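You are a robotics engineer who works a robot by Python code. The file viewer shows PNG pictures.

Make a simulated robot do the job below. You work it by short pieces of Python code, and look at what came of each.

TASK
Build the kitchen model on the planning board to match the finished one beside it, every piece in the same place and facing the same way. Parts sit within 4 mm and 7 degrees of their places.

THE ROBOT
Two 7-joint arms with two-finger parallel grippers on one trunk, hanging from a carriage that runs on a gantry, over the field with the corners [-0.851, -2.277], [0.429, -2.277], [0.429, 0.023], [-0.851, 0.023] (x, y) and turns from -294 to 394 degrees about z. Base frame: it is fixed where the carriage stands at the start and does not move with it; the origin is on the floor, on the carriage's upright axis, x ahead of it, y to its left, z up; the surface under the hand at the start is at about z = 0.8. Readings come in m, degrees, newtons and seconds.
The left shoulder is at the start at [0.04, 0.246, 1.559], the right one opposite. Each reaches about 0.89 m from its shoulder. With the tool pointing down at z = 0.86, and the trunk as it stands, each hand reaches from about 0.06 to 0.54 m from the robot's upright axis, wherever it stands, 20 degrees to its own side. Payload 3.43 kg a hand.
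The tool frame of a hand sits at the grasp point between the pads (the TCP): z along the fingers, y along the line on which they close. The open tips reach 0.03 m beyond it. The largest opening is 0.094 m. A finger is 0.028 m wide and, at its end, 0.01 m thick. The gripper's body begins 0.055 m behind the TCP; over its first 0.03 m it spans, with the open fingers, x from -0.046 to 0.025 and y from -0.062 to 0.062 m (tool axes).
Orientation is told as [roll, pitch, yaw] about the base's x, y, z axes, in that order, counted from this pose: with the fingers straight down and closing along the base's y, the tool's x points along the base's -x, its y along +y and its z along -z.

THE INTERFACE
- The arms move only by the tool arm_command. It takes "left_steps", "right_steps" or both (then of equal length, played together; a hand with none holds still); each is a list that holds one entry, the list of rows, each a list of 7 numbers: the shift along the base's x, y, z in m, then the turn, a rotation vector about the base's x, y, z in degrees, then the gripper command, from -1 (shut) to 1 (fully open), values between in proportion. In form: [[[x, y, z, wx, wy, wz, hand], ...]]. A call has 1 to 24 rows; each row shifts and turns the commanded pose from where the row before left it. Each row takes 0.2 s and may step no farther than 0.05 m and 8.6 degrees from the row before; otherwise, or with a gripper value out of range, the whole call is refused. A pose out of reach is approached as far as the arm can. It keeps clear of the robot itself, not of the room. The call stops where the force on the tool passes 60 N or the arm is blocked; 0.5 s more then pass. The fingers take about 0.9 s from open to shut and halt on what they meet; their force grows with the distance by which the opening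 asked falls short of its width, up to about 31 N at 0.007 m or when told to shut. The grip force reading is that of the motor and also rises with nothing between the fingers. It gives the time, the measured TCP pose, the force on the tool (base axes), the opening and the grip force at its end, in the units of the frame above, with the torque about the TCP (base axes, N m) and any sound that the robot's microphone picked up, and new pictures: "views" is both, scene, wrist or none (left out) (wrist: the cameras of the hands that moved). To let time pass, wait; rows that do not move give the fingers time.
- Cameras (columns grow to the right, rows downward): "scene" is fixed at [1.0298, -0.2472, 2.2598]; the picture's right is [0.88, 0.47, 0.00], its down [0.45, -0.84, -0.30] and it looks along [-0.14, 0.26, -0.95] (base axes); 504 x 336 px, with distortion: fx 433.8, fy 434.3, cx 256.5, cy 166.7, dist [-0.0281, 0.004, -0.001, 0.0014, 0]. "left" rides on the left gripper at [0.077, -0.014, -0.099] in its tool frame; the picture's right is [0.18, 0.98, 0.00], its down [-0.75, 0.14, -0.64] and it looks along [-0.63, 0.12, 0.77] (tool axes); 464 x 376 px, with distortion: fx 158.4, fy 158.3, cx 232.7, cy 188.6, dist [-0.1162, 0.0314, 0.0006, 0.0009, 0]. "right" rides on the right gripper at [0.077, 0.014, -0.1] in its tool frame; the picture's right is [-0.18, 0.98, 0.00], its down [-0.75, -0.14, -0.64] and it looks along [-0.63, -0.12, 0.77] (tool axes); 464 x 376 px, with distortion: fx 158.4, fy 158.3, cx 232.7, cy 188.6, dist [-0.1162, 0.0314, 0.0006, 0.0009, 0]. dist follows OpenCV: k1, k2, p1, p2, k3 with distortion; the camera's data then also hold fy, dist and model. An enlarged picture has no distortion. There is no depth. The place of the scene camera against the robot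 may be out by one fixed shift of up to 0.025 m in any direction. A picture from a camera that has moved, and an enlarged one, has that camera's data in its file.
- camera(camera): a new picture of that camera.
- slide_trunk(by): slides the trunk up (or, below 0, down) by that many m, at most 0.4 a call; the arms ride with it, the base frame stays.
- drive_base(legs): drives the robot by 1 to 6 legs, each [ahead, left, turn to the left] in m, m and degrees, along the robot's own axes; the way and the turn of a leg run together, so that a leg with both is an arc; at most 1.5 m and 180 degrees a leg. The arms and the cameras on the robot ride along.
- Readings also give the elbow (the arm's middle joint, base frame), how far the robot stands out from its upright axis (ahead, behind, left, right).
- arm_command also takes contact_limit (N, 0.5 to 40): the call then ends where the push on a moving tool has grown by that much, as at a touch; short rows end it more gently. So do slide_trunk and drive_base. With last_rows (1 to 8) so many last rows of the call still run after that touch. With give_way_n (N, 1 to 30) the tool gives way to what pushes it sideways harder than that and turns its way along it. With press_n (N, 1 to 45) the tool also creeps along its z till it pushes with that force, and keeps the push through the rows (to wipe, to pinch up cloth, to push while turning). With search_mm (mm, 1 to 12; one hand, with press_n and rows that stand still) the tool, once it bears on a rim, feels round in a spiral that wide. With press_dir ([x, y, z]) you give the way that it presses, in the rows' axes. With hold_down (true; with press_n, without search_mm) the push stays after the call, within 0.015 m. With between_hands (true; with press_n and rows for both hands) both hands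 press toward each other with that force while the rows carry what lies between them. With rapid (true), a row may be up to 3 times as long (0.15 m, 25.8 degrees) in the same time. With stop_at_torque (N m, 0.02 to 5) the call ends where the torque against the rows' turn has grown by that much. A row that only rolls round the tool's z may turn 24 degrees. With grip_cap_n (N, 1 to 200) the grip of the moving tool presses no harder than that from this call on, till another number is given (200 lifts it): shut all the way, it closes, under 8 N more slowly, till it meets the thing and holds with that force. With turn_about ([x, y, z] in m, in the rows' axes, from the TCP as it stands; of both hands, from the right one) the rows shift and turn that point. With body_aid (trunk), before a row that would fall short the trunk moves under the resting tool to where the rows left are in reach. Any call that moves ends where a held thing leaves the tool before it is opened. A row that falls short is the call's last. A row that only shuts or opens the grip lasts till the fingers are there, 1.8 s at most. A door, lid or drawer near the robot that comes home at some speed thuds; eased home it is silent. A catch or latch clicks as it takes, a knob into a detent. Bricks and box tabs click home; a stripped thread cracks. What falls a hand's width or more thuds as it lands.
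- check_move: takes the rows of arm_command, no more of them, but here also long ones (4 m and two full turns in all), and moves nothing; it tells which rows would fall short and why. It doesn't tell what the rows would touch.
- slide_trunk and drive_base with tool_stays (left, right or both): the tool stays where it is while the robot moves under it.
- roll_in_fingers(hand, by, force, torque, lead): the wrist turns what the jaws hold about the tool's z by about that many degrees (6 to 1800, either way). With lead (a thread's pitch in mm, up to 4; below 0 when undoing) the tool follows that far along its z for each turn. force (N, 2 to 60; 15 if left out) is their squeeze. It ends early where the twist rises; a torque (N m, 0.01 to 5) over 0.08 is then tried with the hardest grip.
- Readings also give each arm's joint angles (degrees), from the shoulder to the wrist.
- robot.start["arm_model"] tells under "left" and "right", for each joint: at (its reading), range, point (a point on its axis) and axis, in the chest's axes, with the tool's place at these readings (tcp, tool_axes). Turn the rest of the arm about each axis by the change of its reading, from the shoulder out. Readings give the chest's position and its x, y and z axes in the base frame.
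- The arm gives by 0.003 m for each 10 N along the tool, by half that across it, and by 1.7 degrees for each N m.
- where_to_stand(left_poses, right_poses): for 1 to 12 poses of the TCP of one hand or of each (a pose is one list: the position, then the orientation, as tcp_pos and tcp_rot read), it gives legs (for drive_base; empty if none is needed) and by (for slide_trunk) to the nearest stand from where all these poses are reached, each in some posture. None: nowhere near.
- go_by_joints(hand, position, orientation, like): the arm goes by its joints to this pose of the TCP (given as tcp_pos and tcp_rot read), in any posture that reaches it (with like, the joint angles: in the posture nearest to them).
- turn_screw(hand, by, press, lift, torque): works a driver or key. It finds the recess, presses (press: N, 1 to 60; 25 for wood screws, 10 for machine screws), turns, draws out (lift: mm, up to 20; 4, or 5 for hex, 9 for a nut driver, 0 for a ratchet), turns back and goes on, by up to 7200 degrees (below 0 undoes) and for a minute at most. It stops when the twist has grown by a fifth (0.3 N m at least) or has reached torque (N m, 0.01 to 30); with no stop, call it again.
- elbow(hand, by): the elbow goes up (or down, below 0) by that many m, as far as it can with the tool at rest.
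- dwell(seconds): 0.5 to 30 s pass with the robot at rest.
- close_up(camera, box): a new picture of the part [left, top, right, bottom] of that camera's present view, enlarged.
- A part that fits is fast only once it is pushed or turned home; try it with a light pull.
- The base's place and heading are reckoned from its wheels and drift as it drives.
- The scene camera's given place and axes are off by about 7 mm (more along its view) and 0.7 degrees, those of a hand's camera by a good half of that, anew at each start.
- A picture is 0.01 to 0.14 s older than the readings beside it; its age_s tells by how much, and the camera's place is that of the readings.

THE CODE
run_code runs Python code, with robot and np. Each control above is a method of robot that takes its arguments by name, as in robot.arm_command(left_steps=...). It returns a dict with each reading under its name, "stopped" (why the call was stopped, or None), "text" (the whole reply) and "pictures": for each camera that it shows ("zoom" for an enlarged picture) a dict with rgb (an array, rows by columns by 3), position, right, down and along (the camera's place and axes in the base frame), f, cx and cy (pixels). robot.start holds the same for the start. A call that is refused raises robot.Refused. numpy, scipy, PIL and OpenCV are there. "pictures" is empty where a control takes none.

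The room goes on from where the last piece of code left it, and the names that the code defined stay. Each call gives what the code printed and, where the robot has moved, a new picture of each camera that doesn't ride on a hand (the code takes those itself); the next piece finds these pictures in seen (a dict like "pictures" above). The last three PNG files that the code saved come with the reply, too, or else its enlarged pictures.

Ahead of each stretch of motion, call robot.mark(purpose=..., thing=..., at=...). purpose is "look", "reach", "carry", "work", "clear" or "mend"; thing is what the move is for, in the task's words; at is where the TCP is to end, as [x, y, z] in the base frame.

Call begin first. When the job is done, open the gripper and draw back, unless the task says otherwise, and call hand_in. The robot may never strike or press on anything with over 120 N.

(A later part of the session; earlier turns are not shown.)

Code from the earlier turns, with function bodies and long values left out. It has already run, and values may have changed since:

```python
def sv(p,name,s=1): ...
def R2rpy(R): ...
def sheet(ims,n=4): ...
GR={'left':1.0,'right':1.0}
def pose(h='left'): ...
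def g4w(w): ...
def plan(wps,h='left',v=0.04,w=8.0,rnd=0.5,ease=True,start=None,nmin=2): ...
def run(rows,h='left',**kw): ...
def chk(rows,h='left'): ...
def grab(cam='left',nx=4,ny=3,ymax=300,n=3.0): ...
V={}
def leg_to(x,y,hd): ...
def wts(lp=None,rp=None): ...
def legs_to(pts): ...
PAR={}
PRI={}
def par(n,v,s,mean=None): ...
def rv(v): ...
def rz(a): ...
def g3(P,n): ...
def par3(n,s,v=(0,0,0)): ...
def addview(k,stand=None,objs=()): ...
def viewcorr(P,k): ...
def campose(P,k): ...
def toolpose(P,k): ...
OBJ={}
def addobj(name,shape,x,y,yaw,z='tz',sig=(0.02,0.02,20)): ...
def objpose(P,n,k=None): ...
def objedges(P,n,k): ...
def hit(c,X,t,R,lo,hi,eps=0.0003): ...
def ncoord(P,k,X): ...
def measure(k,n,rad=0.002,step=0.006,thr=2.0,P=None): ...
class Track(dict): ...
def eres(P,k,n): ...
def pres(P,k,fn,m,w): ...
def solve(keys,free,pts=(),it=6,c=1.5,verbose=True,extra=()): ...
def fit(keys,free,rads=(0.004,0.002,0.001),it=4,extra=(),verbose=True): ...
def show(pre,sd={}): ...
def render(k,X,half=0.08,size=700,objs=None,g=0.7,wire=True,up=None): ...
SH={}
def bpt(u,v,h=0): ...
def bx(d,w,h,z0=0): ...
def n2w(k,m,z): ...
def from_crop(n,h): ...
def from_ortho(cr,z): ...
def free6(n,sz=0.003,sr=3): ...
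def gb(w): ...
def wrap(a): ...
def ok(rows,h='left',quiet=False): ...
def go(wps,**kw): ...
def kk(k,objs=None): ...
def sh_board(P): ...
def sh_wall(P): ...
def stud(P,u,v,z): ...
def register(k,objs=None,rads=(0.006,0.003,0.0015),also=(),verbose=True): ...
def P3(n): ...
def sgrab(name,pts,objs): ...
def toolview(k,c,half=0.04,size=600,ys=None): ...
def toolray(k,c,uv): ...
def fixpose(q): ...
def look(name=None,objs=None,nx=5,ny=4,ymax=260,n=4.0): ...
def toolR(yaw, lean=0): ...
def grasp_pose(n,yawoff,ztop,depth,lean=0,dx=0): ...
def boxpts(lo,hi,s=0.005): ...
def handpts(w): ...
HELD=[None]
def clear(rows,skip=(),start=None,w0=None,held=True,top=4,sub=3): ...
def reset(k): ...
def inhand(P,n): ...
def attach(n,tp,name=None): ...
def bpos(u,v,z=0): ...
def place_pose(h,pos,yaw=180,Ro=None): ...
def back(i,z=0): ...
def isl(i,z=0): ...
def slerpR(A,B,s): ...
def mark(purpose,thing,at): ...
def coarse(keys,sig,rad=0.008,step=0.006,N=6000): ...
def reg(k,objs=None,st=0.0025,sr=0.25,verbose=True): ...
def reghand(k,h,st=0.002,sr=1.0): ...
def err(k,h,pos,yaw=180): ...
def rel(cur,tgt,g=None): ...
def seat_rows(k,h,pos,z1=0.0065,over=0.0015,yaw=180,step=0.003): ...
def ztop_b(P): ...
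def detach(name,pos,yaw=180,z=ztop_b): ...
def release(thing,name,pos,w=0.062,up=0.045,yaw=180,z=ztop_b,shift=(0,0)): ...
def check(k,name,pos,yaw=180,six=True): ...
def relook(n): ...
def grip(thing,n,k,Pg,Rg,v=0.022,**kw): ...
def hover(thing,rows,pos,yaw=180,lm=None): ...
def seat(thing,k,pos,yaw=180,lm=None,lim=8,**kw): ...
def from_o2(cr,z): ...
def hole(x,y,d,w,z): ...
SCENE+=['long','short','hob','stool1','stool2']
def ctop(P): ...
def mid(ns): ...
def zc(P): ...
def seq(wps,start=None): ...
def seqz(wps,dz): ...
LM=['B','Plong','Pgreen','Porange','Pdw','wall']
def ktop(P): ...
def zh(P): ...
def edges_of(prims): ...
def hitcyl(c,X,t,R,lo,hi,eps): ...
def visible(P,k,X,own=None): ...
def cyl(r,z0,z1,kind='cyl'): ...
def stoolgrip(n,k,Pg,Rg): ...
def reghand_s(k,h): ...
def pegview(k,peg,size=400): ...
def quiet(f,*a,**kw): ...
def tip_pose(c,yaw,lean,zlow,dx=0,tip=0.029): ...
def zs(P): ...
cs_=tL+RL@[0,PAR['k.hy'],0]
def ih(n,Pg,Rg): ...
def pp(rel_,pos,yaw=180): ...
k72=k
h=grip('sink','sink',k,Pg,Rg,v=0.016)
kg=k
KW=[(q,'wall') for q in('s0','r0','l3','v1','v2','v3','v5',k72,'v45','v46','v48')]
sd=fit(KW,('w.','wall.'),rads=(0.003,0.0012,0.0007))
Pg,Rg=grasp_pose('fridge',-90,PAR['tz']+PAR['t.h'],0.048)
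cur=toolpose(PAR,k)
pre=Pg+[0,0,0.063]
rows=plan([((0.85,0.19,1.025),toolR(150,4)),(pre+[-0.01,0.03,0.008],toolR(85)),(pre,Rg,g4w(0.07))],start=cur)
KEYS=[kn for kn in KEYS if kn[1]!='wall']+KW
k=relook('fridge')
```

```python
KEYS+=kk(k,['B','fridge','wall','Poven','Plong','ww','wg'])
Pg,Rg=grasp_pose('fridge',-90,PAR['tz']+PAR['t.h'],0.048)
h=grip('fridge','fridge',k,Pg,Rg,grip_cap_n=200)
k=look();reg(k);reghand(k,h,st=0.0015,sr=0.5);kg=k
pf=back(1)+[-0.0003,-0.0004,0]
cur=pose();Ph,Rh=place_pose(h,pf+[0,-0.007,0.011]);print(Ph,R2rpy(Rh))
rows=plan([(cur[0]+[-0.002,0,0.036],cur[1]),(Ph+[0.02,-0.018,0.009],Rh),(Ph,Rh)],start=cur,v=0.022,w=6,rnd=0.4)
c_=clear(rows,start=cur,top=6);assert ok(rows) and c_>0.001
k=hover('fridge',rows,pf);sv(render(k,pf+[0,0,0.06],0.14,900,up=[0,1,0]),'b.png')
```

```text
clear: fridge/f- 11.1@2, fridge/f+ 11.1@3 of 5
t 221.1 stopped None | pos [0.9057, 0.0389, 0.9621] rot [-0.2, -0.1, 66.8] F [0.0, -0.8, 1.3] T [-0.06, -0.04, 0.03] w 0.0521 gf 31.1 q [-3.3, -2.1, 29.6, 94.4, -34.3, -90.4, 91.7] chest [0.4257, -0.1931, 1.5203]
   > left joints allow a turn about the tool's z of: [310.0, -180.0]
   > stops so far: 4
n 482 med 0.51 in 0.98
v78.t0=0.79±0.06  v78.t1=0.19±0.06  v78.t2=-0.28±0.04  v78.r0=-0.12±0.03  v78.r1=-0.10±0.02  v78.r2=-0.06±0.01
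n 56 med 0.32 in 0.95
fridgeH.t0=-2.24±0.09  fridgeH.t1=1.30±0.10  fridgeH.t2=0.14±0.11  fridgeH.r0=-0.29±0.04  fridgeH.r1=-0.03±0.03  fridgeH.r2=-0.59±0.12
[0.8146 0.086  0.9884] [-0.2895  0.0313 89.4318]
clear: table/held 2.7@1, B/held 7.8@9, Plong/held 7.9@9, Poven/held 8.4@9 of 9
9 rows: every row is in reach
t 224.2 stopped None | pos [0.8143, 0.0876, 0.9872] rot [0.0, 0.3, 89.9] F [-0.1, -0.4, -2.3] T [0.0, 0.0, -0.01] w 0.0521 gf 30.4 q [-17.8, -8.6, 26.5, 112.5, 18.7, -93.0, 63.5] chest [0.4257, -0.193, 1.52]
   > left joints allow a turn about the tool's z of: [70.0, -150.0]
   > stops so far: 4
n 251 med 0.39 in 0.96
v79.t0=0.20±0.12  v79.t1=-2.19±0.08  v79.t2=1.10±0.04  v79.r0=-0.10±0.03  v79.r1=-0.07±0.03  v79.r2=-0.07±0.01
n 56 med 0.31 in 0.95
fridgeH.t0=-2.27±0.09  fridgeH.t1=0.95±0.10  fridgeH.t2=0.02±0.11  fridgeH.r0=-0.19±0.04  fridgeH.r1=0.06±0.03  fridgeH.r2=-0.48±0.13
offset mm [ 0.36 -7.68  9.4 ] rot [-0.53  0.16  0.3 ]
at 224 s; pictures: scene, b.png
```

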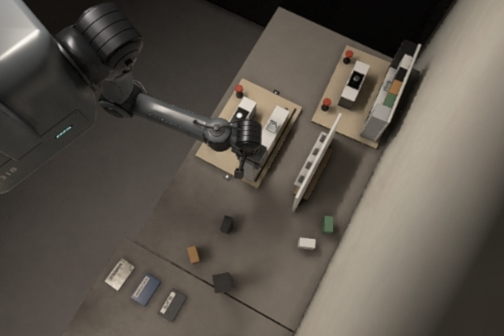

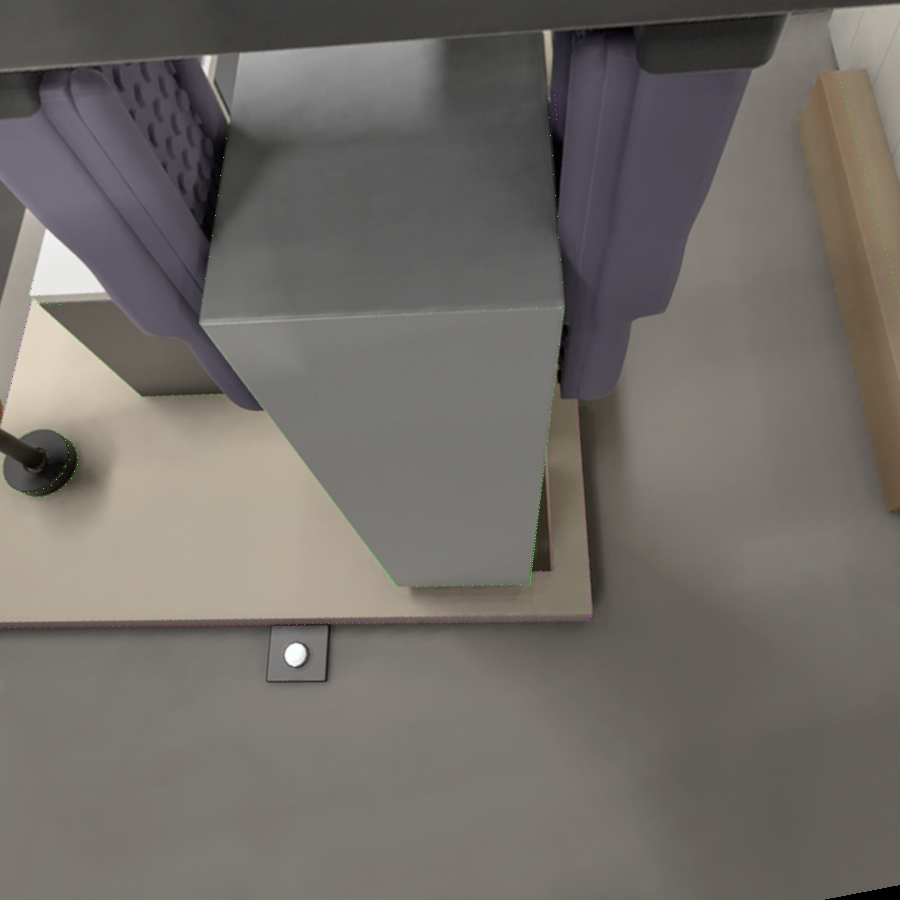

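```python
def seat2(thing,k,pos,yaw=180,z1=0.008,over=0.0015,lim=8,lm=None,n1=2,step=0.003,fith=True):
    h=HELD[0];cur=toolpose(PAR,k);a=np.array(rel(cur,place_pose(h,np.array(pos)+[0,0,z1],yaw)));a[:6]/=n1;n=int(np.ceil((z1+over)/step))
    rows=[list(map(float,a))]*n1+[[0,0,-(z1+over)/n,0,0,0,-1]]*n;assert ok(rows,quiet=True)
    mark('carry',thing,place_pose(h,pos,yaw)[0]);r=run(rows,contact_limit=lim)
    k=look();reg(k,lm)
    if fith: reghand(k,h,st=0.001,sr=0.4)
    err(k,h,pos,yaw);return k,objpose(PAR,h,k)[0]-pos
k,e=seat2('fridge',k,pf,lm=['B','Pdg','PstoolR','Pshort','wall'])
sv(render(k,pf+[0,0,0.03],0.1,600,up=[0,1,0]),'b.png')
```

```text
t 225.6 stopped None | pos [0.8139, 0.0929, 0.9781] rot [-0.1, -0.1, 89.3] F [-1.2, -0.1, 3.6] T [-0.08, 0.1, 0.01] w 0.0521 gf 30.9 q [-17.5, -8.7, 27.3, 110.9, 18.4, -91.4, 62.4] chest [0.4257, -0.193, 1.5201]
   > left joints allow a turn about the tool's z of: [300.0, -150.0]
   > stops so far: 4
n 241 med 0.39 in 0.95
v80.t0=-1.07±0.13  v80.t1=-0.12±0.08  v80.t2=-0.31±0.04  v80.r0=0.13±0.04  v80.r1=-0.06±0.03  v80.r2=0.10±0.01
n 56 med 0.39 in 0.88
fridgeH.t0=-2.62±0.09  fridgeH.t1=1.04±0.10  fridgeH.t2=-0.08±0.11  fridgeH.r0=-0.22±0.03  fridgeH.r1=-0.08±0.04  fridgeH.r2=-0.61±0.14
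offset mm [-0.4   0.52  0.51] rot [ 0.22  0.17 -0.12]
at 226 s; pictures: scene, b.png
```

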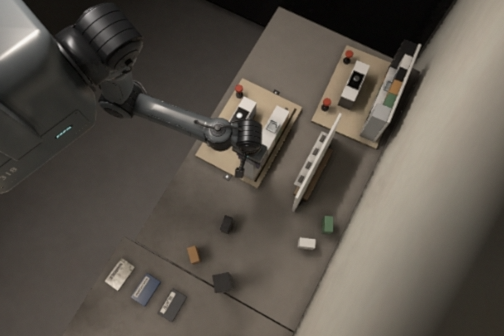

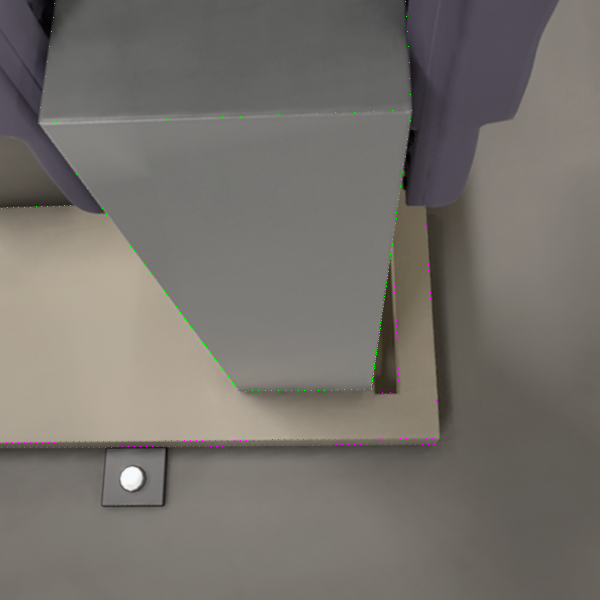

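```python
import inspect
print(pose(), HELD, GR)
print({k:round(float(v),4) for k,v in PAR.items() if k.split('.')[0] in ('w','u','t','b','s')})
sv(np.zeros((8,8,3),np.uint8),'b.png')
```

```text
(array([0.8139, 0.0929, 0.9781]), array([[-0.0122, -0.9999,  0.0018],
       [-0.9999,  0.0122,  0.0017],
       [-0.0017, -0.0017, -1.    ]])) ['fridgeH'] {'left': -1, 'right': 1.0}
{'b.th': 0.0156, 'b.back': 0.0463, 'b.front': 0.2002, 'b.hw': 0.1699, 'b.p': 0.051, 'b.su': 0.0065, 'b.sv': 0.012, 'b.sh': 0.0032, 'b.isl': 0.1149, 'b.s0': 0.024, 'b.s1': 0.0332, 'b.sl': 0.1536, 't.h': 0.1775, 'u.d': 0.0267, 'u.w': 0.0495, 'u.h': 0.0593, 'w.t': 0.0083, 'w.l': 0.306, 'w.h': 0.1946, 'w.sd': 0.027, 'w.sl': 0.2, 'w.sz': 0.1288, 'w.st': 0.0035, 'w.su': 0.0135, 'w.sw': 0.007, 'w.sv': 0.0122, 'b.ch': 0.0015, 'b.sh2': 0.0047, 's.d': 0.034, 's.w': 0.04, 's.h': 0.0174, 's.z0': 0.008, 's.b0': -0.0081, 's.b1': 0.014, 's.bw': 0.0323, 's.ld': 0.0241, 's.lw': 0.0297}
at 226 s; pictures: b.png
```

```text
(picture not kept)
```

```python
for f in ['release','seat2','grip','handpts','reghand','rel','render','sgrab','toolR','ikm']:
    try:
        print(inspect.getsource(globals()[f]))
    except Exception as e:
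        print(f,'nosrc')
print(SCENE)
for s in ['tall','upper','wall']:
    print(s,[(a,np.round(b,4).tolist(),np.round(c,4).tolist()) for a,b,c in SH[s](PAR)])
sv(np.zeros((8,8,3),np.uint8),'b.png')
```

```text
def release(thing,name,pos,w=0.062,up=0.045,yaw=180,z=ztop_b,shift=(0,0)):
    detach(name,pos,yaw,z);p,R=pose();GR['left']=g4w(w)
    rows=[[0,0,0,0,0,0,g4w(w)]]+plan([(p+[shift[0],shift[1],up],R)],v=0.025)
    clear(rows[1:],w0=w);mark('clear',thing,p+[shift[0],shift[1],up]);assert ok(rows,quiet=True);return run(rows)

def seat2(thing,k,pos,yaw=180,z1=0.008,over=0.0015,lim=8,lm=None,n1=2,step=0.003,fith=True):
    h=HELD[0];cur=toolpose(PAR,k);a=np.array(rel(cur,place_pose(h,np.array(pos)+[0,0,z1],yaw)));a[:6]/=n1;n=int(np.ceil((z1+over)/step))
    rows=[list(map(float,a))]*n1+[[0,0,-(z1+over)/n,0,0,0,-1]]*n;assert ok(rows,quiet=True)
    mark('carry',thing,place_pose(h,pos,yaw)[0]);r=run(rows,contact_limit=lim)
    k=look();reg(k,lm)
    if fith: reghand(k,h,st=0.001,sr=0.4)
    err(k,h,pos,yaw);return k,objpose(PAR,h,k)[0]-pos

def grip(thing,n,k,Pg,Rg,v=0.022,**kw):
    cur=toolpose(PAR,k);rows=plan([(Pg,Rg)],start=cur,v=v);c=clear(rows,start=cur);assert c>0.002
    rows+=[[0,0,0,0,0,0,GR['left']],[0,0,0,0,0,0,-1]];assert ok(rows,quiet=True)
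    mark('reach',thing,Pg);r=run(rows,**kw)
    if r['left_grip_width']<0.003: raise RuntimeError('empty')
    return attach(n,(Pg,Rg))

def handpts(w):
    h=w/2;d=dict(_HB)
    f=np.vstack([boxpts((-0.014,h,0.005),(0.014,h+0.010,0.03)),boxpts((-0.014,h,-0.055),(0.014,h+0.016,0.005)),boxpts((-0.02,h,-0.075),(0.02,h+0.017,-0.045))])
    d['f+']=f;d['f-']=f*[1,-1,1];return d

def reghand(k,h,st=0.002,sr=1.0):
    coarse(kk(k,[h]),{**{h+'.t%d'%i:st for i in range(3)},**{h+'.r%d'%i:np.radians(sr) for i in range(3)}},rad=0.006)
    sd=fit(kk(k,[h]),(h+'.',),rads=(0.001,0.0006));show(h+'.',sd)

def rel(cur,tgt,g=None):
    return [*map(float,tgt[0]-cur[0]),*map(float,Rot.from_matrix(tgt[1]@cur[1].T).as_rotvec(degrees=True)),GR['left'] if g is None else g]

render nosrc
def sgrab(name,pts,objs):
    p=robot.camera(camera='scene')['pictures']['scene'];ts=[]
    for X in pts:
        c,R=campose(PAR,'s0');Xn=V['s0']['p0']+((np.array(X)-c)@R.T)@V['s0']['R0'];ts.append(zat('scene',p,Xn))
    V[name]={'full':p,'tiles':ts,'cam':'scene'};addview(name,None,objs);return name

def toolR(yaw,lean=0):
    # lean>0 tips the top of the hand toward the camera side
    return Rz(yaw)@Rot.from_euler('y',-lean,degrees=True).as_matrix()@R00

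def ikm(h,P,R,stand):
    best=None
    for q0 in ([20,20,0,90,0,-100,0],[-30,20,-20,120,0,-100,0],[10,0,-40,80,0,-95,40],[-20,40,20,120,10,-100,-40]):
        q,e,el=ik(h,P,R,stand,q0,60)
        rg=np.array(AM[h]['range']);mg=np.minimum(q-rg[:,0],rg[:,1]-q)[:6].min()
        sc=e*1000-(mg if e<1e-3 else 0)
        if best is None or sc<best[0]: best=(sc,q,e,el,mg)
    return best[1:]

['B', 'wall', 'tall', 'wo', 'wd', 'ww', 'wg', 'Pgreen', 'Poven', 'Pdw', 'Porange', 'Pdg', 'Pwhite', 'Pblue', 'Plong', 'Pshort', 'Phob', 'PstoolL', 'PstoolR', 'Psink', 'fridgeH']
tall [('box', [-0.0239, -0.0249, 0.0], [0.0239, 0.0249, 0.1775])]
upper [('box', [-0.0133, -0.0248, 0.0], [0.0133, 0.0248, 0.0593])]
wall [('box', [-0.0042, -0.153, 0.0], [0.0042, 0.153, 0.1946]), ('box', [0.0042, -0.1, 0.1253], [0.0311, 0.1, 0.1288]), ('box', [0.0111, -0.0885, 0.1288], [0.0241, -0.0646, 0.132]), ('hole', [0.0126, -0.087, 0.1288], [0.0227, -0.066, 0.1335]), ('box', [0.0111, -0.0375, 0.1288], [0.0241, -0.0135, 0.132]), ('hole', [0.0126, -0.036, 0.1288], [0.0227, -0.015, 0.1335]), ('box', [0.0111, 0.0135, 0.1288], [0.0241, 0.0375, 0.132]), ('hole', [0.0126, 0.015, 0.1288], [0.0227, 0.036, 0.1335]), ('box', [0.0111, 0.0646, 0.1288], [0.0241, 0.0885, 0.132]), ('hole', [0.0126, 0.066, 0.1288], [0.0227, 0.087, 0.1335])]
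at 226 s; pictures: b.png
```

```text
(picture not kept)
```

```python
r=release('fridge','Pfridge',pf,w=0.068,up=0.065)
k=look();reg(k,[n for n in SCENE if n!='Pfridge']);check(k,'Pfridge',back(1))
sv(V[k]['full']['rgb'],'b.png')
print(P3('tall'),P3('wo'),P3('wd'),P3('ww'),P3('wg'))
```

```text
clear: Pfridge/f- 9.7@1, Pfridge/f+ 10.1@1 of 5
t 228.1 stopped None | pos [0.8152, 0.0931, 1.042] rot [-0.1, -0.2, 89.3] F [0.0, -0.5, -0.1] T [-0.01, -0.03, 0.01] w 0.068 gf 0.1 q [-19.5, -4.7, 24.7, 120.9, 19.1, -101.7, 65.9] chest [0.4257, -0.1931, 1.52]
   > left joints allow a turn about the tool's z of: [80.0, -130.0]
   > stops so far: 4
n 503 med 0.5 in 0.87
v81.t0=-0.96±0.10  v81.t1=1.09±0.07  v81.t2=-0.59±0.04  v81.r0=-0.10±0.02  v81.r1=-0.04±0.02  v81.r2=0.01±0.01
n 68 med 0.33 in 0.97
Pfridge offset mm [-0.72  0.23  0.32] rot [ 0.11 -0.14  0.02]
(array([ 0.9222, -0.2736]), np.float64(39.67924472811244)) (array([ 0.7901, -0.2436]), np.float64(226.61275087647962)) (array([ 0.8339, -0.1076]), np.float64(189.62606098344804)) (array([ 1.0914, -0.0385]), np.float64(111.3329467912622)) (array([1.1247, 0.0487]), np.float64(205.0436460272341))
at 228 s; pictures: scene, b.png
```

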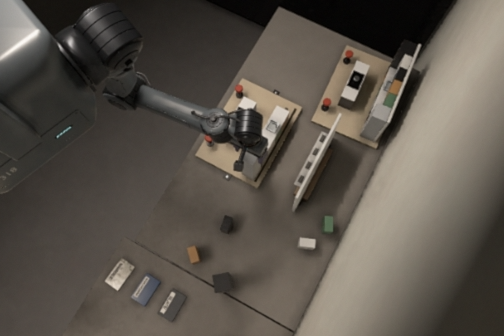

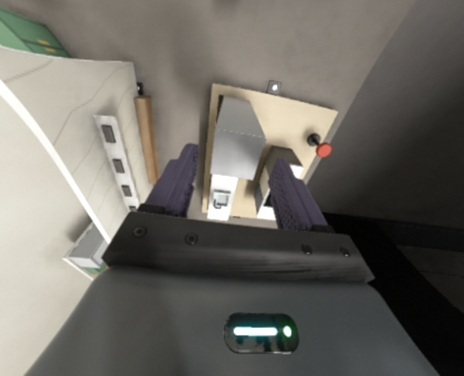

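```python
zt=PAR['tz']+PAR['t.h'];pt=back(6)+[-0.0003,0.0004,0]
for yo in (0,-90,90):
    Pg,Rg=grasp_pose('tall',yo,zt,0.048);Pp,Rp=pp(ih('tall',Pg,Rg),pt)
    print(yo,Pg.round(4),R2rpy(Rg).round(1),Pp.round(4),R2rpy(Rp).round(1))
    seq([(Pg+[0,0,0.065],Rg),(Pg,Rg),(Pg+[0,0,0.06],Rg),((Pg+Pp)/2+[0.02,0,0.12],slerpR(Rg,Rp,0.5)),(Pp+[0,0,0.1],Rp),(Pp,Rp)])
for n in ['Psink','Phob','Plong','Pshort','Pfridge','wall']:
    print(n,objpose(PAR,n)[0].round(4))
import types
sv(np.zeros((8,8,3),np.uint8),'b.png')
```

```text
0 [ 0.9222 -0.2736  0.9617] [ 0.   0.  39.7] [0.8141 0.3511 0.9773] [  0.   0. 180.]
6 rows: every row is in reach
-90 [ 0.9222 -0.2736  0.9617] [  0.    0.  -50.3] [0.8141 0.3511 0.9773] [ 0.  0. 90.]
6 rows: every row is in reach
90 [ 0.9222 -0.2736  0.9617] [  0.    0.  129.7] [0.8141 0.3511 0.9773] [  0.   0. -90.]
6 rows: left hand would fall short: row 4, 5 (row 4: joint 6, 7 at its end (1 is at the shoulder); short by 0.012 m and 3.0 degrees; another posture of the arm reaches the last pose; with body_aid the robot looks for a place from which the rows are in reach)
Psink [0.8139 0.247  0.8857]
Phob [0.6996 0.2239 0.8872]
Plong [0.8146 0.2222 0.8832]
Pshort [0.7    0.2236 0.8829]
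Pfridge [0.8137 0.0957 0.818 ]
wall [1.0038 0.193  0.8111]
(k, X, half=0.08, size=700, objs=None, g=0.7, wire=True, up=None)
at 228 s; pictures: scene, b.png
```

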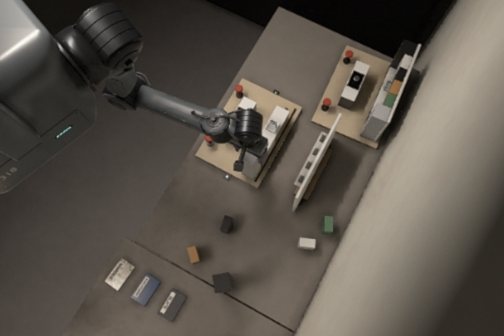

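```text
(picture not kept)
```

```python
Pg,Rg=grasp_pose('tall',0,zt,0.048)
rows=plan([(Pg+[0,0,0.068],Rg,g4w(0.072))]);c=clear(rows);assert c>0.008 and ok(rows)
mark('reach','tall unit',Pg);r=run(rows)
k=relook('tall');print(P3('tall'))
sv(sheet([V[k]['full']['rgb'],render(k,[*P3('tall')[0],0.93],0.09,600)]) if False else render(k,[*P3('tall')[0],0.92],0.11,700),'b.png');sv(V[k]['full']['rgb'],'c.png')
```

```text
clear: Pfridge/f+ 15.2@2, tall/f- 20.4@11, Pfridge/f- 20.8@1, tall/f+ 22.9@12 of 12
12 rows: every row is in reach
t 231.1 stopped None | pos [0.9206, -0.273, 1.0276] rot [-0.4, -0.2, 40.0] F [0.0, 0.2, 0.0] T [-0.02, 0.03, 0.05] w 0.0724 gf 0.1 q [13.7, -4.0, -19.7, 83.8, 5.6, -97.7, 74.6] chest [0.4257, -0.1931, 1.52]
   > left joints allow a turn about the tool's z of: [310.0, -160.0]
   > stops so far: 4
n 641 med 0.52 in 0.96
v82.t0=-0.37±0.06  v82.t1=0.42±0.05  v82.t2=1.03±0.10  v82.r0=-0.07±0.01  v82.r1=0.23±0.02  v82.r2=-0.05±0.01
n 67 med 0.55 in 1.0
tall moved [-0.02  0.06] -0.21
(array([ 0.9221, -0.2735]), np.float64(39.47303613232053))
at 231 s; pictures: scene, b.png, c.png
```

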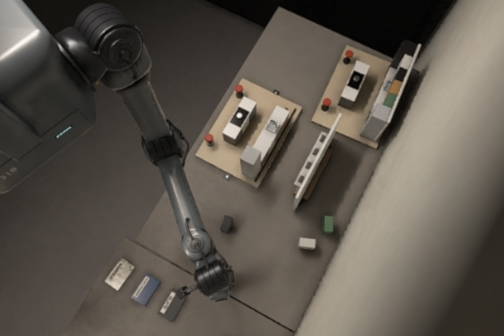

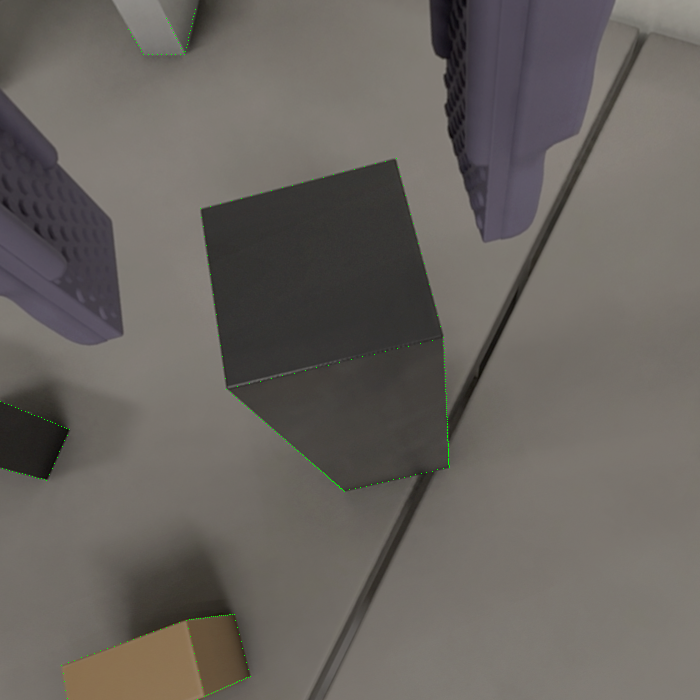

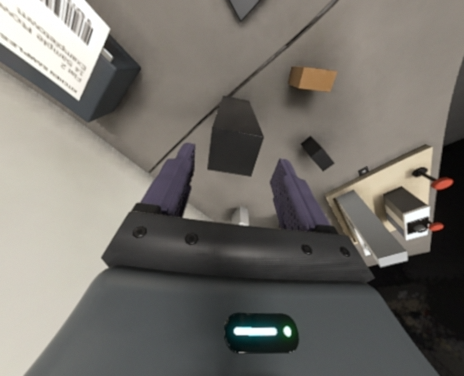

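```python
Pg,Rg=grasp_pose('tall',0,zt,0.048)
h=grip('tall unit','tall',k,Pg,Rg,v=0.025)
Pp,Rp=place_pose(h,pt);p,R=pose()
print(Pp,R2rpy(Rp))
def tall_rows(zmid=0.105,xm=0.905):
    return plan([(p+[0,0,0.06],R),([xm,-0.08,Pp[2]+zmid],slerpR(R,Rp,0.3)),([xm-0.01,0.20,Pp[2]+zmid+0.01],slerpR(R,Rp,0.75)),(Pp+[0.02,0.012,zmid-0.01],slerpR(R,Rp,0.97)),(Pp+[0.002,0.012,0.055],Rp),(Pp+[0,0.004,0.016],Rp)],v=0.045)
rows=tall_rows();print(len(rows));clear(rows,top=8);ok(rows)
sv(robot.camera(camera='left')['pictures']['left']['rgb'],'b.png')
```

```text
clear: tall/f- 10.1@2, tall/f+ 11.1@5 of 5
t 233.7 stopped None | pos [0.9231, -0.2745, 0.9608] rot [0.4, 0.2, 39.5] F [0.1, -0.2, 0.4] T [-0.01, -0.02, -0.02] w 0.0539 gf 31.1 q [15.0, -5.4, -17.9, 70.9, 5.3, -87.1, 73.0] chest [0.4257, -0.1931, 1.52]
   > left joints allow a turn about the tool's z of: [360.0, -70.0]
   > stops so far: 4
[0.8141 0.3511 0.9773] [   0.        0.     -179.9808]
22
clear: table/held 4.9@1, Porange/held 5.7@22, Plong/held 6.6@22, Psink/held 9.2@17, B/held 12.8@22 of 22
22 rows: every row is in reach
at 234 s; pictures: scene, b.png
```

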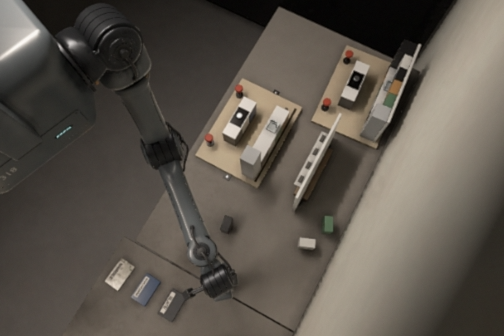

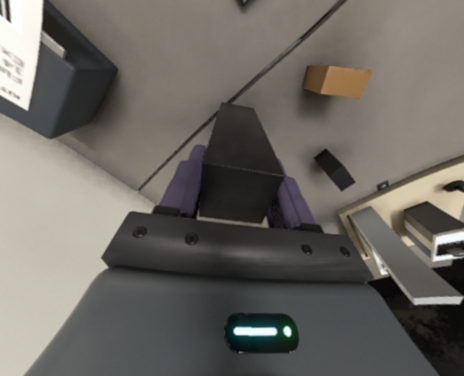

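```python
rows=plan([(p+[0,0,0.06],R),([0.905,-0.08,Pp[2]+0.095],slerpR(R,Rp,0.32)),([0.90,0.22,Pp[2]+0.095],slerpR(R,Rp,0.78)),(Pp+[0.05,0.012,0.075],Rp),(Pp+[0.004,0.010,0.04],Rp),(Pp+[0,0.005,0.017],Rp)],v=0.045)
c=clear(rows[1:],start=(p+np.array(rows[0][:3]),R),top=8);assert c>0.005 and ok(rows)
LM=[n for n in SCENE if n!=h]
k=hover('tall unit',rows,pt,lm=LM)
sv(render(k,pt+[0,0,0.06],0.10,800),'b.png');sv(V[k]['full']['rgb'],'c.png')
```

```text
clear: Plong/held 0.9@19, Porange/held 3.3@20, B/held 13.8@22, Pgreen/held 19.9@18, Psink/held 22.4@18 of 22
Traceback (most recent call last):
  File "code122", line 2, in <module>
    c=clear(rows[1:],start=(p+np.array(rows[0][:3]),R),top=8);assert c>0.005 and ok(rows)
                                                                     ^^^^^^^^^^^^^^^^^^^^
AssertionError
at 234 s; pictures: none, as the robot has not moved
```

```python
rows=plan([(p+[0,0,0.06],R),([0.905,-0.08,Pp[2]+0.10],slerpR(R,Rp,0.32)),([0.895,0.25,Pp[2]+0.10],slerpR(R,Rp,0.82)),(Pp+[0.045,0.018,0.088],Rp),(Pp+[0.004,0.014,0.045],Rp),(Pp+[0,0.005,0.017],Rp)],v=0.045)
c=clear(rows[1:],start=(p+np.array(rows[0][:3]),R),top=8);assert c>0.005 and ok(rows)
LM=[n for n in SCENE if n!=h]
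k=hover('tall unit',rows,pt,lm=LM)
sv(render(k,pt+[0,0,0.06],0.10,800),'b.png');sv(V[k]['full']['rgb'],'c.png')
```

```text
clear: Porange/held 6.7@22, Plong/held 7.6@22, B/held 13.8@22 of 22
23 rows: every row is in reach
t 238.7 stopped None | pos [0.8134, 0.3564, 0.9952] rot [-0.2, -0.1, 179.7] F [0.0, 0.0, -1.6] T [0.01, -0.01, 0.0] w 0.0539 gf 30.9 q [0.4, 9.0, 60.4, 86.1, 43.3, -95.6, 95.9] chest [0.4257, -0.1932, 1.5201]
   > left joints allow a turn about the tool's z of: [360.0, -110.0]
   > stops so far: 4
n 362 med 0.53 in 0.97
v83.t0=0.51±0.08  v83.t1=1.18±0.08  v83.t2=0.70±0.13  v83.r0=-0.19±0.03  v83.r1=-0.02±0.02  v83.r2=0.01±0.01
n 57 med 0.59 in 0.95
tallH.t0=0.49±0.09  tallH.t1=1.10±0.10  tallH.t2=-0.07±0.10  tallH.r0=-0.22±0.04  tallH.r1=-0.15±0.03  tallH.r2=-0.60±0.12
offset mm [ 1.84  5.42 19.35] rot [-0.32  0.19  0.22]
at 239 s; pictures: scene, b.png, c.png
```

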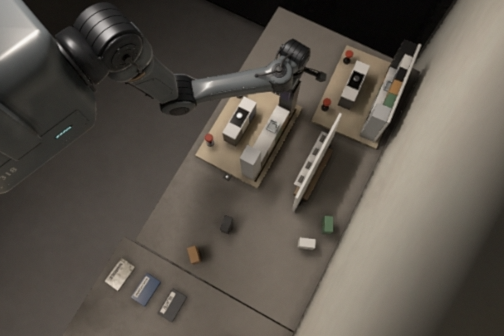

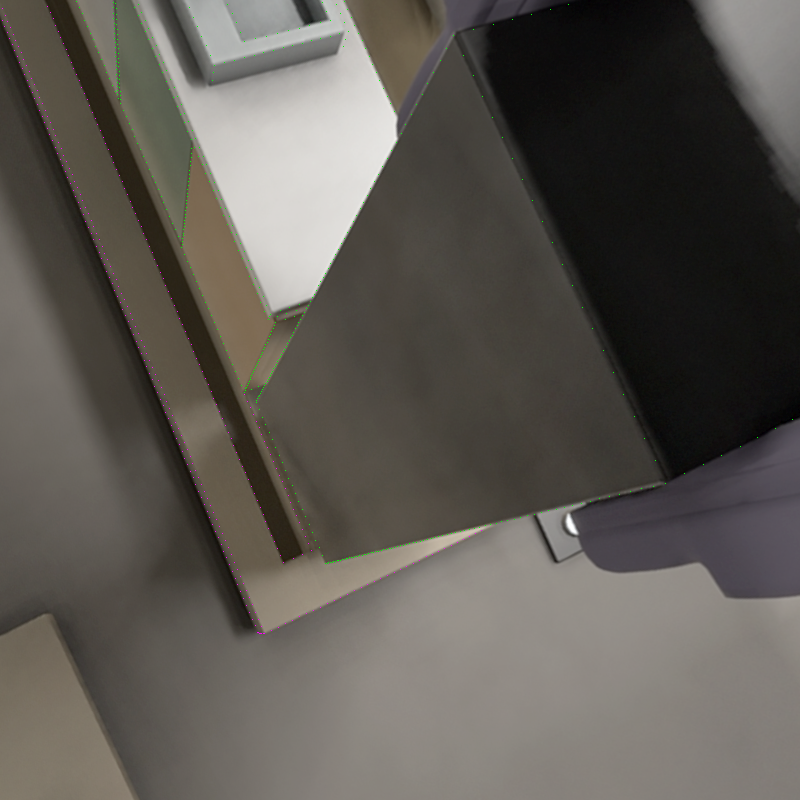

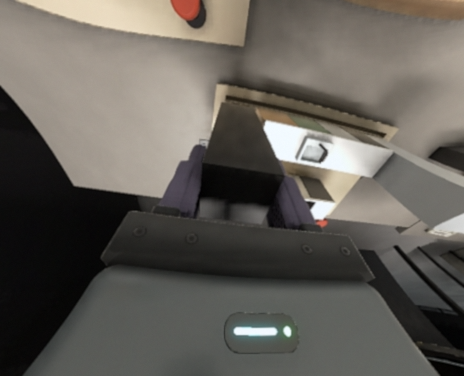

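```python
k,off=seat2('tall unit',k,pt,z1=0.008,over=0.0015,lim=8,lm=LM,n1=2)
sv(render(k,pt+[0,0,0.05],0.08,800),'b.png')
```

```text
t 240.8 stopped stopped in row 6 (left hand): the force on the tool changed by as much as was asked; the commanded pose now lies on the row's line, as far along as the tool got | pos [0.8133, 0.3505, 0.9771] rot [-0.5, -0.2, 179.5] F [0.1, 0.0, -3.6] T [-0.16, -0.01, 0.03] w 0.0539 gf 31.3 q [2.0, 7.2, 61.9, 84.3, 43.0, -91.8, 94.7] chest [0.4257, -0.1932, 1.52]
   > left joints allow a turn about the tool's z of: [360.0, -120.0]
   > stops so far: 4
   > stopped in row 6 (left hand): the force on the tool changed by as much as was asked; the commanded pose now lies on the row's line, as far along as the tool got
n 319 med 0.57 in 0.97
v84.t0=1.02±0.07  v84.t1=-0.14±0.07  v84.t2=-1.35±0.11  v84.r0=-0.15±0.03  v84.r1=-0.13±0.03  v84.r2=0.03±0.01
n 50 med 0.45 in 0.94
tallH.t0=0.05±0.17  tallH.t1=1.17±0.11  tallH.t2=-0.16±0.10  tallH.r0=-0.24±0.04  tallH.r1=-0.30±0.06  tallH.r2=-0.71±0.12
offset mm [-0.76 -0.22 -0.84] rot [-0.02  0.27  0.29]
at 241 s; pictures: scene, b.png
```

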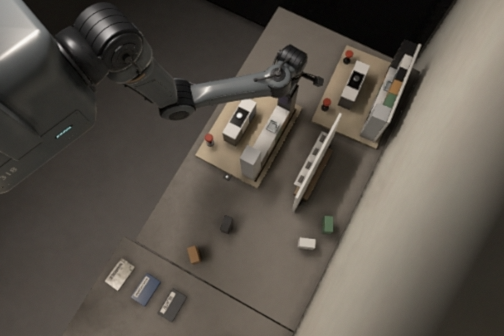

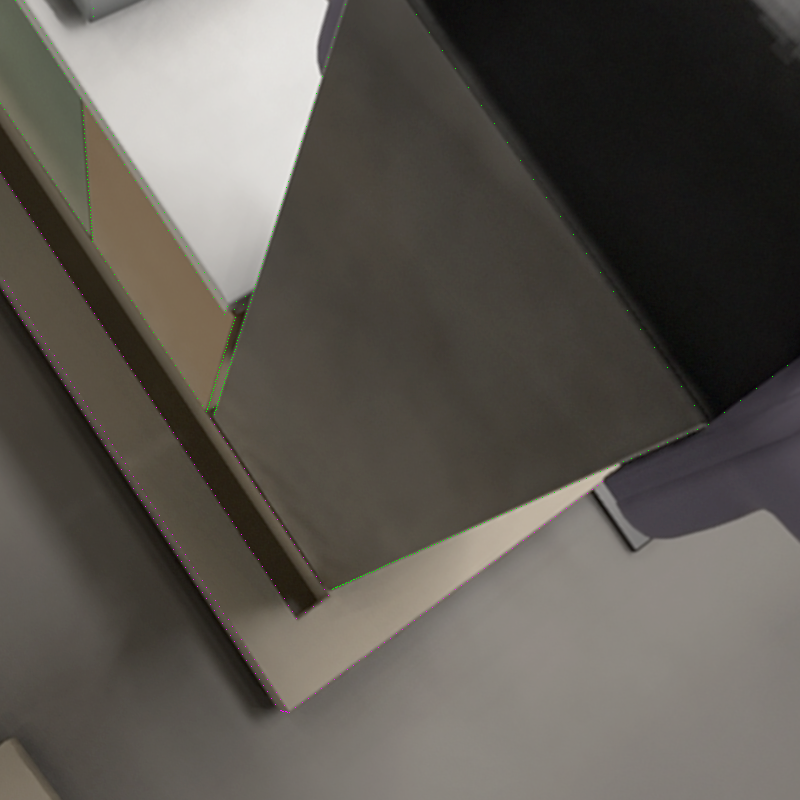

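```python
r=release('tall unit','Ptall',pt,w=0.068,up=0.07)
k=look();reg(k,[n for n in SCENE if n!='Ptall']);check(k,'Ptall',back(6))
sv(V[k]['full']['rgb'],'b.png');sv(render(k,pt+[0,0,0.08],0.11,800),'c.png')
print(objpose(PAR,'wall'));print(OBJ['wall'])
```

```text
clear: Ptall/f- 8.3@1, Ptall/f+ 9.3@1 of 5
t 242.8 stopped None | pos [0.8097, 0.3506, 1.0476] rot [-0.5, -0.1, 179.5] F [-0.5, 0.9, -0.1] T [-0.01, 0.0, -0.01] w 0.0676 gf 0.1 q [-6.1, 11.3, 55.1, 95.3, 46.0, -105.4, 99.8] chest [0.4258, -0.193, 1.5201]
   > left joints allow a turn about the tool's z of: [120.0, -90.0]
   > stops so far: 4
n 554 med 0.59 in 0.94
v85.t0=-1.31±0.08  v85.t1=0.67±0.09  v85.t2=-2.73±0.09  v85.r0=-0.03±0.02  v85.r1=-0.09±0.02  v85.r2=0.05±0.01
n 60 med 0.38 in 0.98
Ptall offset mm [-1.34  0.09 -0.43] rot [-0.14  0.15 -0.4 ]
(array([1.0038, 0.193 , 0.8111]), array([[-0.9995,  0.0003, -0.0303],
       [-0.0003, -1.    ,  0.0002],
       [-0.0303,  0.0002,  0.9995]]))
{'shape': 'wall', 'z': 'tz', 'fn': <function free6.<locals>.fn at 0x7f1131d6dee0>}
at 243 s; pictures: scene, b.png, c.png
```

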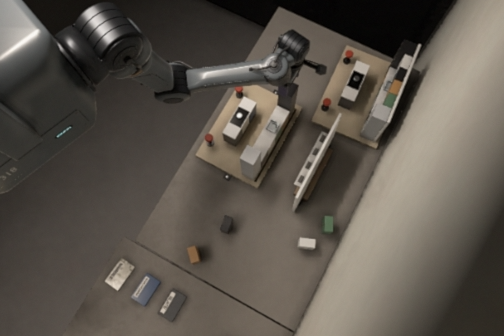

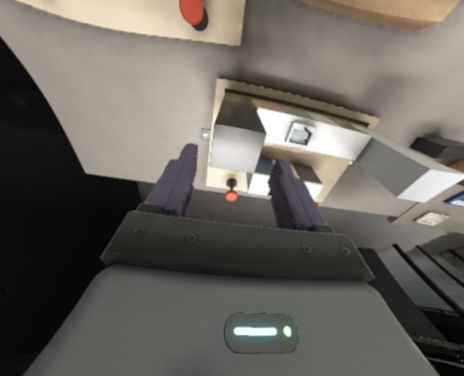

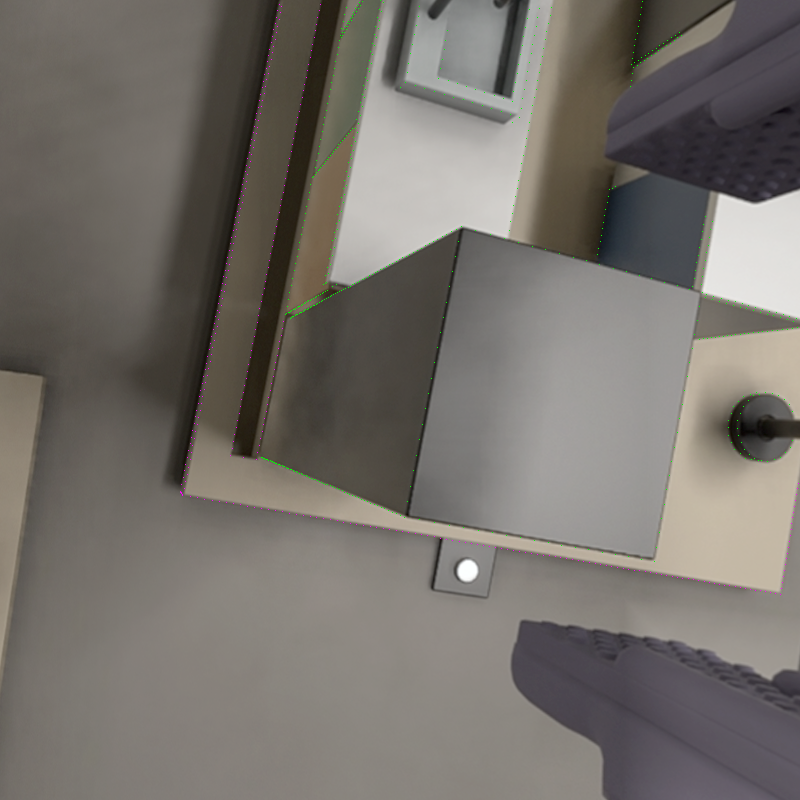

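```python
print([(a,np.round(b,4).tolist(),np.round(c,4).tolist()) for a,b,c in SH[OBJ['B']['shape']](PAR)][:4])
print([ (kx,V[kx]['cam'],np.round(V[kx]['p0'],3).tolist()) for kx in V if 'p0' in V[kx]])
pl=robot.camera(camera='left')['pictures']['left']
z1=robot.close_up(camera='left',box=[205,70,245,102])['pictures']['zoom']['rgb']
z2=robot.close_up(camera='left',box=[345,105,385,137])['pictures']['zoom']['rgb']
import cv2
g=lambda a:(255*(a/255.)**0.6).astype(np.uint8)
sv(cv2.resize(np.hstack([g(z1),g(z2)]),None,fx=1.6,fy=1.6,interpolation=cv2.INTER_CUBIC),'b.png')
```

```text
[('box', [-0.2002, -0.1699, 0.0], [0.0463, 0.1699, 0.0156]), ('hole', [0.024, -0.1536, 0.0], [0.0332, 0.1536, 0.0156]), ('box', [-0.0065, -0.1395, 0.0156], [0.0065, -0.1156, 0.0188]), ('hole', [-0.005, -0.1381, 0.0156], [0.005, -0.1171, 0.0203])]
[('r0', 'right', [0.53, -0.2, 1.168]), ('l1', 'left', [0.335, 0.124, 1.229]), ('l2', 'left', [0.341, -0.113, 1.23]), ('l3', 'left', [0.664, -0.126, 1.23]), ('s0', 'scene', [1.03, -0.247, 2.26]), ('v1', 'left', [0.666, -0.12, 1.23]), ('v2', 'left', [0.902, 0.213, 1.125]), ('v3', 'left', [0.903, 0.208, 0.985]), ('s1', 'scene', [1.03, -0.247, 2.26]), ('v4', 'left', [0.808, 0.221, 0.989]), ('v5', 'left', [0.824, 0.212, 0.942]), ('v6', 'left', [0.824, 0.212, 0.942]), ('v7', 'left', [0.825, 0.136, 0.966]), ('v8', 'left', [0.827, 0.135, 0.959]), ('v9', 'left', [0.83, 0.137, 1.004]), ('v10', 'left', [0.61, 0.036, 1.02]), ('v11', 'left', [0.608, 0.036, 0.971]), ('v12', 'left', [0.8, 0.226, 0.996]), ('v13', 'left', [0.8, 0.224, 0.989]), ('v14', 'left', [0.8, 0.224, 1.031]), ('v15', 'left', [0.664, -0.166, 1.02]), ('v16', 'left', [0.666, -0.164, 0.972]), ('v17', 'left', [0.8, 0.276, 1.065]), ('v18', 'left', [0.8, 0.276, 0.988]), ('v19', 'left', [0.8, 0.274, 1.033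]), ('v20', 'left', [0.66, -0.11, 1.017]), ('v21', 'left', [0.661, -0.108, 0.973]), ('v22', 'left', [0.83, 0.228, 0.998]), ('v23', 'left', [0.83, 0.223, 0.99]), ('v24', 'left', [0.828, 0.222, 1.032]), ('v25', 'left', [0.952, -0.163, 1.019]), ('v26', 'left', [0.953, -0.167, 0.974]), ('v27', 'left', [0.686, 0.25, 0.997]), ('v28', 'left', [0.684, 0.248, 0.99]), ('v29', 'left', [0.683, 0.248, 1.031]), ('v30', 'left', [0.527, -0.285, 1.019]), ('v31', 'left', [0.526, -0.28, 0.974]), ('v32', 'left', [0.713, 0.153, 0.997]), ('v33', 'left', [0.708, 0.146, 0.991]), ('v34', 'left', [0.707, 0.145, 1.037]), ('v35', 'left', [0.863, -0.1, 1.019]), ('v36', 'left', [0.86, -0.1, 0.963]), ('v37', 'left', [0.716, 0.202, 0.986]), ('v38', 'left', [0.714, 0.197, 0.981]), ('s2', 'scene', [1.03, -0.247, 2.26]), ('v39', 'left', [0.713, 0.195, 0.978]), ('v40', 'left', [0.713, 0.196, 1.039]), ('v41', 'left', [0.728, 0.529, 1.191]), ('v42', 'left', [0.729, 0.53, 0.973]), ('v43', 'left', [0.73, 0.53, 0.93]), ('v44', 'left', [0.73, 0.53, 0.93]), ('v45', 'left', [0.8, 0.298, 1.023]), ('v46', 'left', [0.799, 0.3, 1.017]), ('v47', 'left', [0.8, 0.298, 1.017]), ('v48', 'left', [0.8, 0.3, 1.087]), ('v49', 'left', [0.628, 0.662, 0.966]), ('v50', 'left', [0.627, 0.66, 0.932]), ('v51', 'left', [0.684, 0.298, 1.03]), ('v52', 'left', [0.687, 0.3, 1.019]), ('v53', 'left', [0.686, 0.299, 1.016]), ('v54', 'left', [0.684, 0.3, 1.047]), ('v55', 'left', [0.607, 0.515, 0.969]), ('v56', 'left', [0.609, 0.515, 0.943]), ('v57', 'left', [0.624, 0.209, 1.042]), ('v58', 'left', [0.625, 0.209, 1.027]), ('v59', 'left', [0.624, 0.21, 1.058]), ('v60', 'left', [0.525, 0.338, 1.0]), ('v61', 'left', [0.519, 0.334, 0.965]), ('v62', 'left', [0.558, 0.311, 0.995]), ('v63', 'left', [0.558, 0.312, 0.981]), ('v64', 'left', [0.558, 0.312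, 1.025]), ('v65', 'left', [0.779, 0.483, 0.999]), ('v66', 'left', [0.778, 0.478, 0.965]), ('v67', 'left', [0.562, 0.105, 0.994]), ('v68', 'left', [0.56, 0.101, 0.985]), ('v69', 'left', [0.561, 0.101, 0.985]), ('v70', 'left', [0.56, 0.102, 0.981]), ('v71', 'left', [0.562, 0.102, 1.09]), ('v72', 'left', [0.938, -0.095, 0.966]), ('v73', 'left', [0.943, -0.09, 0.923]), ('v74', 'left', [0.919, 0.262, 1.024]), ('v75', 'left', [0.919, 0.261, 1.008]), ('v76', 'left', [0.926, 0.261, 1.06]), ('v77', 'left', [0.89, -0.036, 1.123]), ('v78', 'left', [0.888, -0.038, 1.061]), ('v79', 'left', [0.829, 0.012, 1.085]), ('v80', 'left', [0.829, 0.016, 1.077]), ('v81', 'left', [0.828, 0.015, 1.14]), ('v82', 'left', [0.87, -0.334, 1.127]), ('v83', 'left', [0.892, 0.37, 1.095]), ('v84', 'left', [0.889, 0.364, 1.077]), ('v85', 'left', [0.889, 0.364, 1.147])]
at 243 s; pictures: b.png
```

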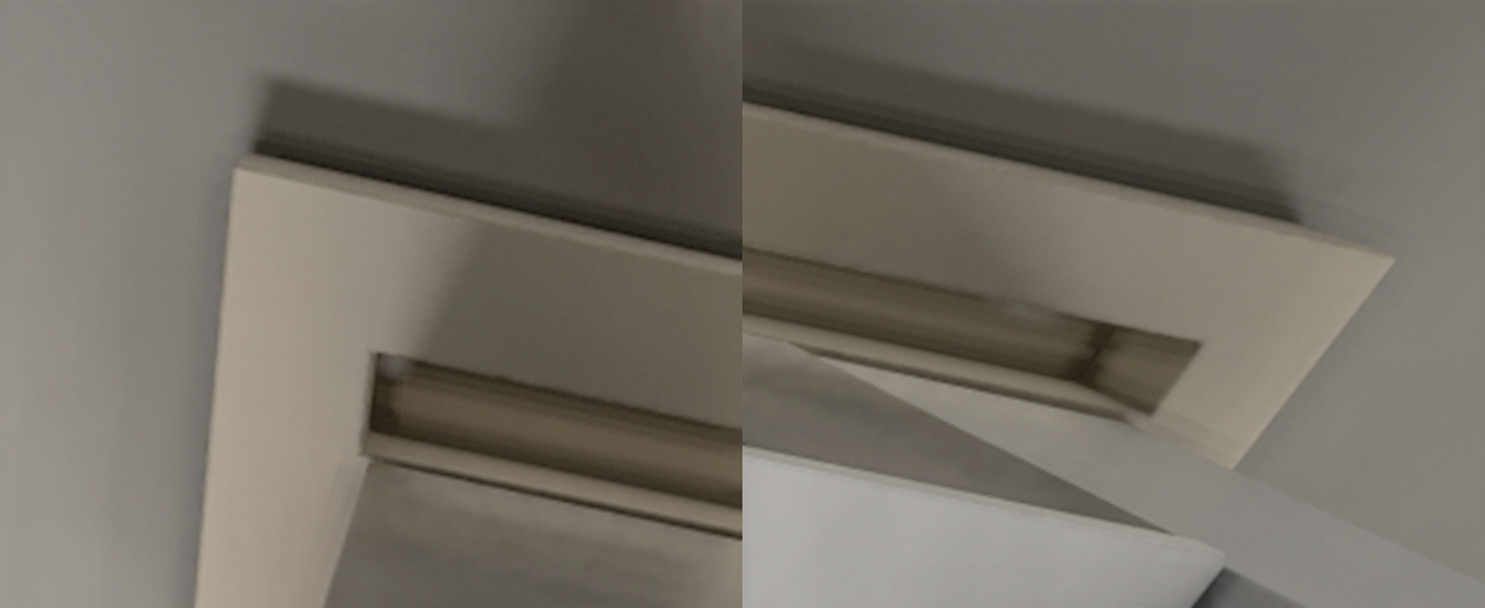

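```python
X=np.array([1.0038,0.193-0.153,0.82])
ims=[]
for kx in ['v35','v36','v25','v26','v72','v73','v77','v78','v79','v81','v7','v9']:
    try:
        im=render(kx,X,0.025,380,objs=['wall'],wire=False,up=[0,0,1]);im=np.ascontiguousarray(np.array(im));cv2.putText(im,kx,(5,20),0,0.7,(255,255,0),2);ims.append(im)
    except Exception as e: print(kx,e)
sv(np.vstack([np.hstack(ims[i:i+4]) for i in range(0,12,4)]),'b.png')
```

```text
at 243 s; pictures: b.png
```

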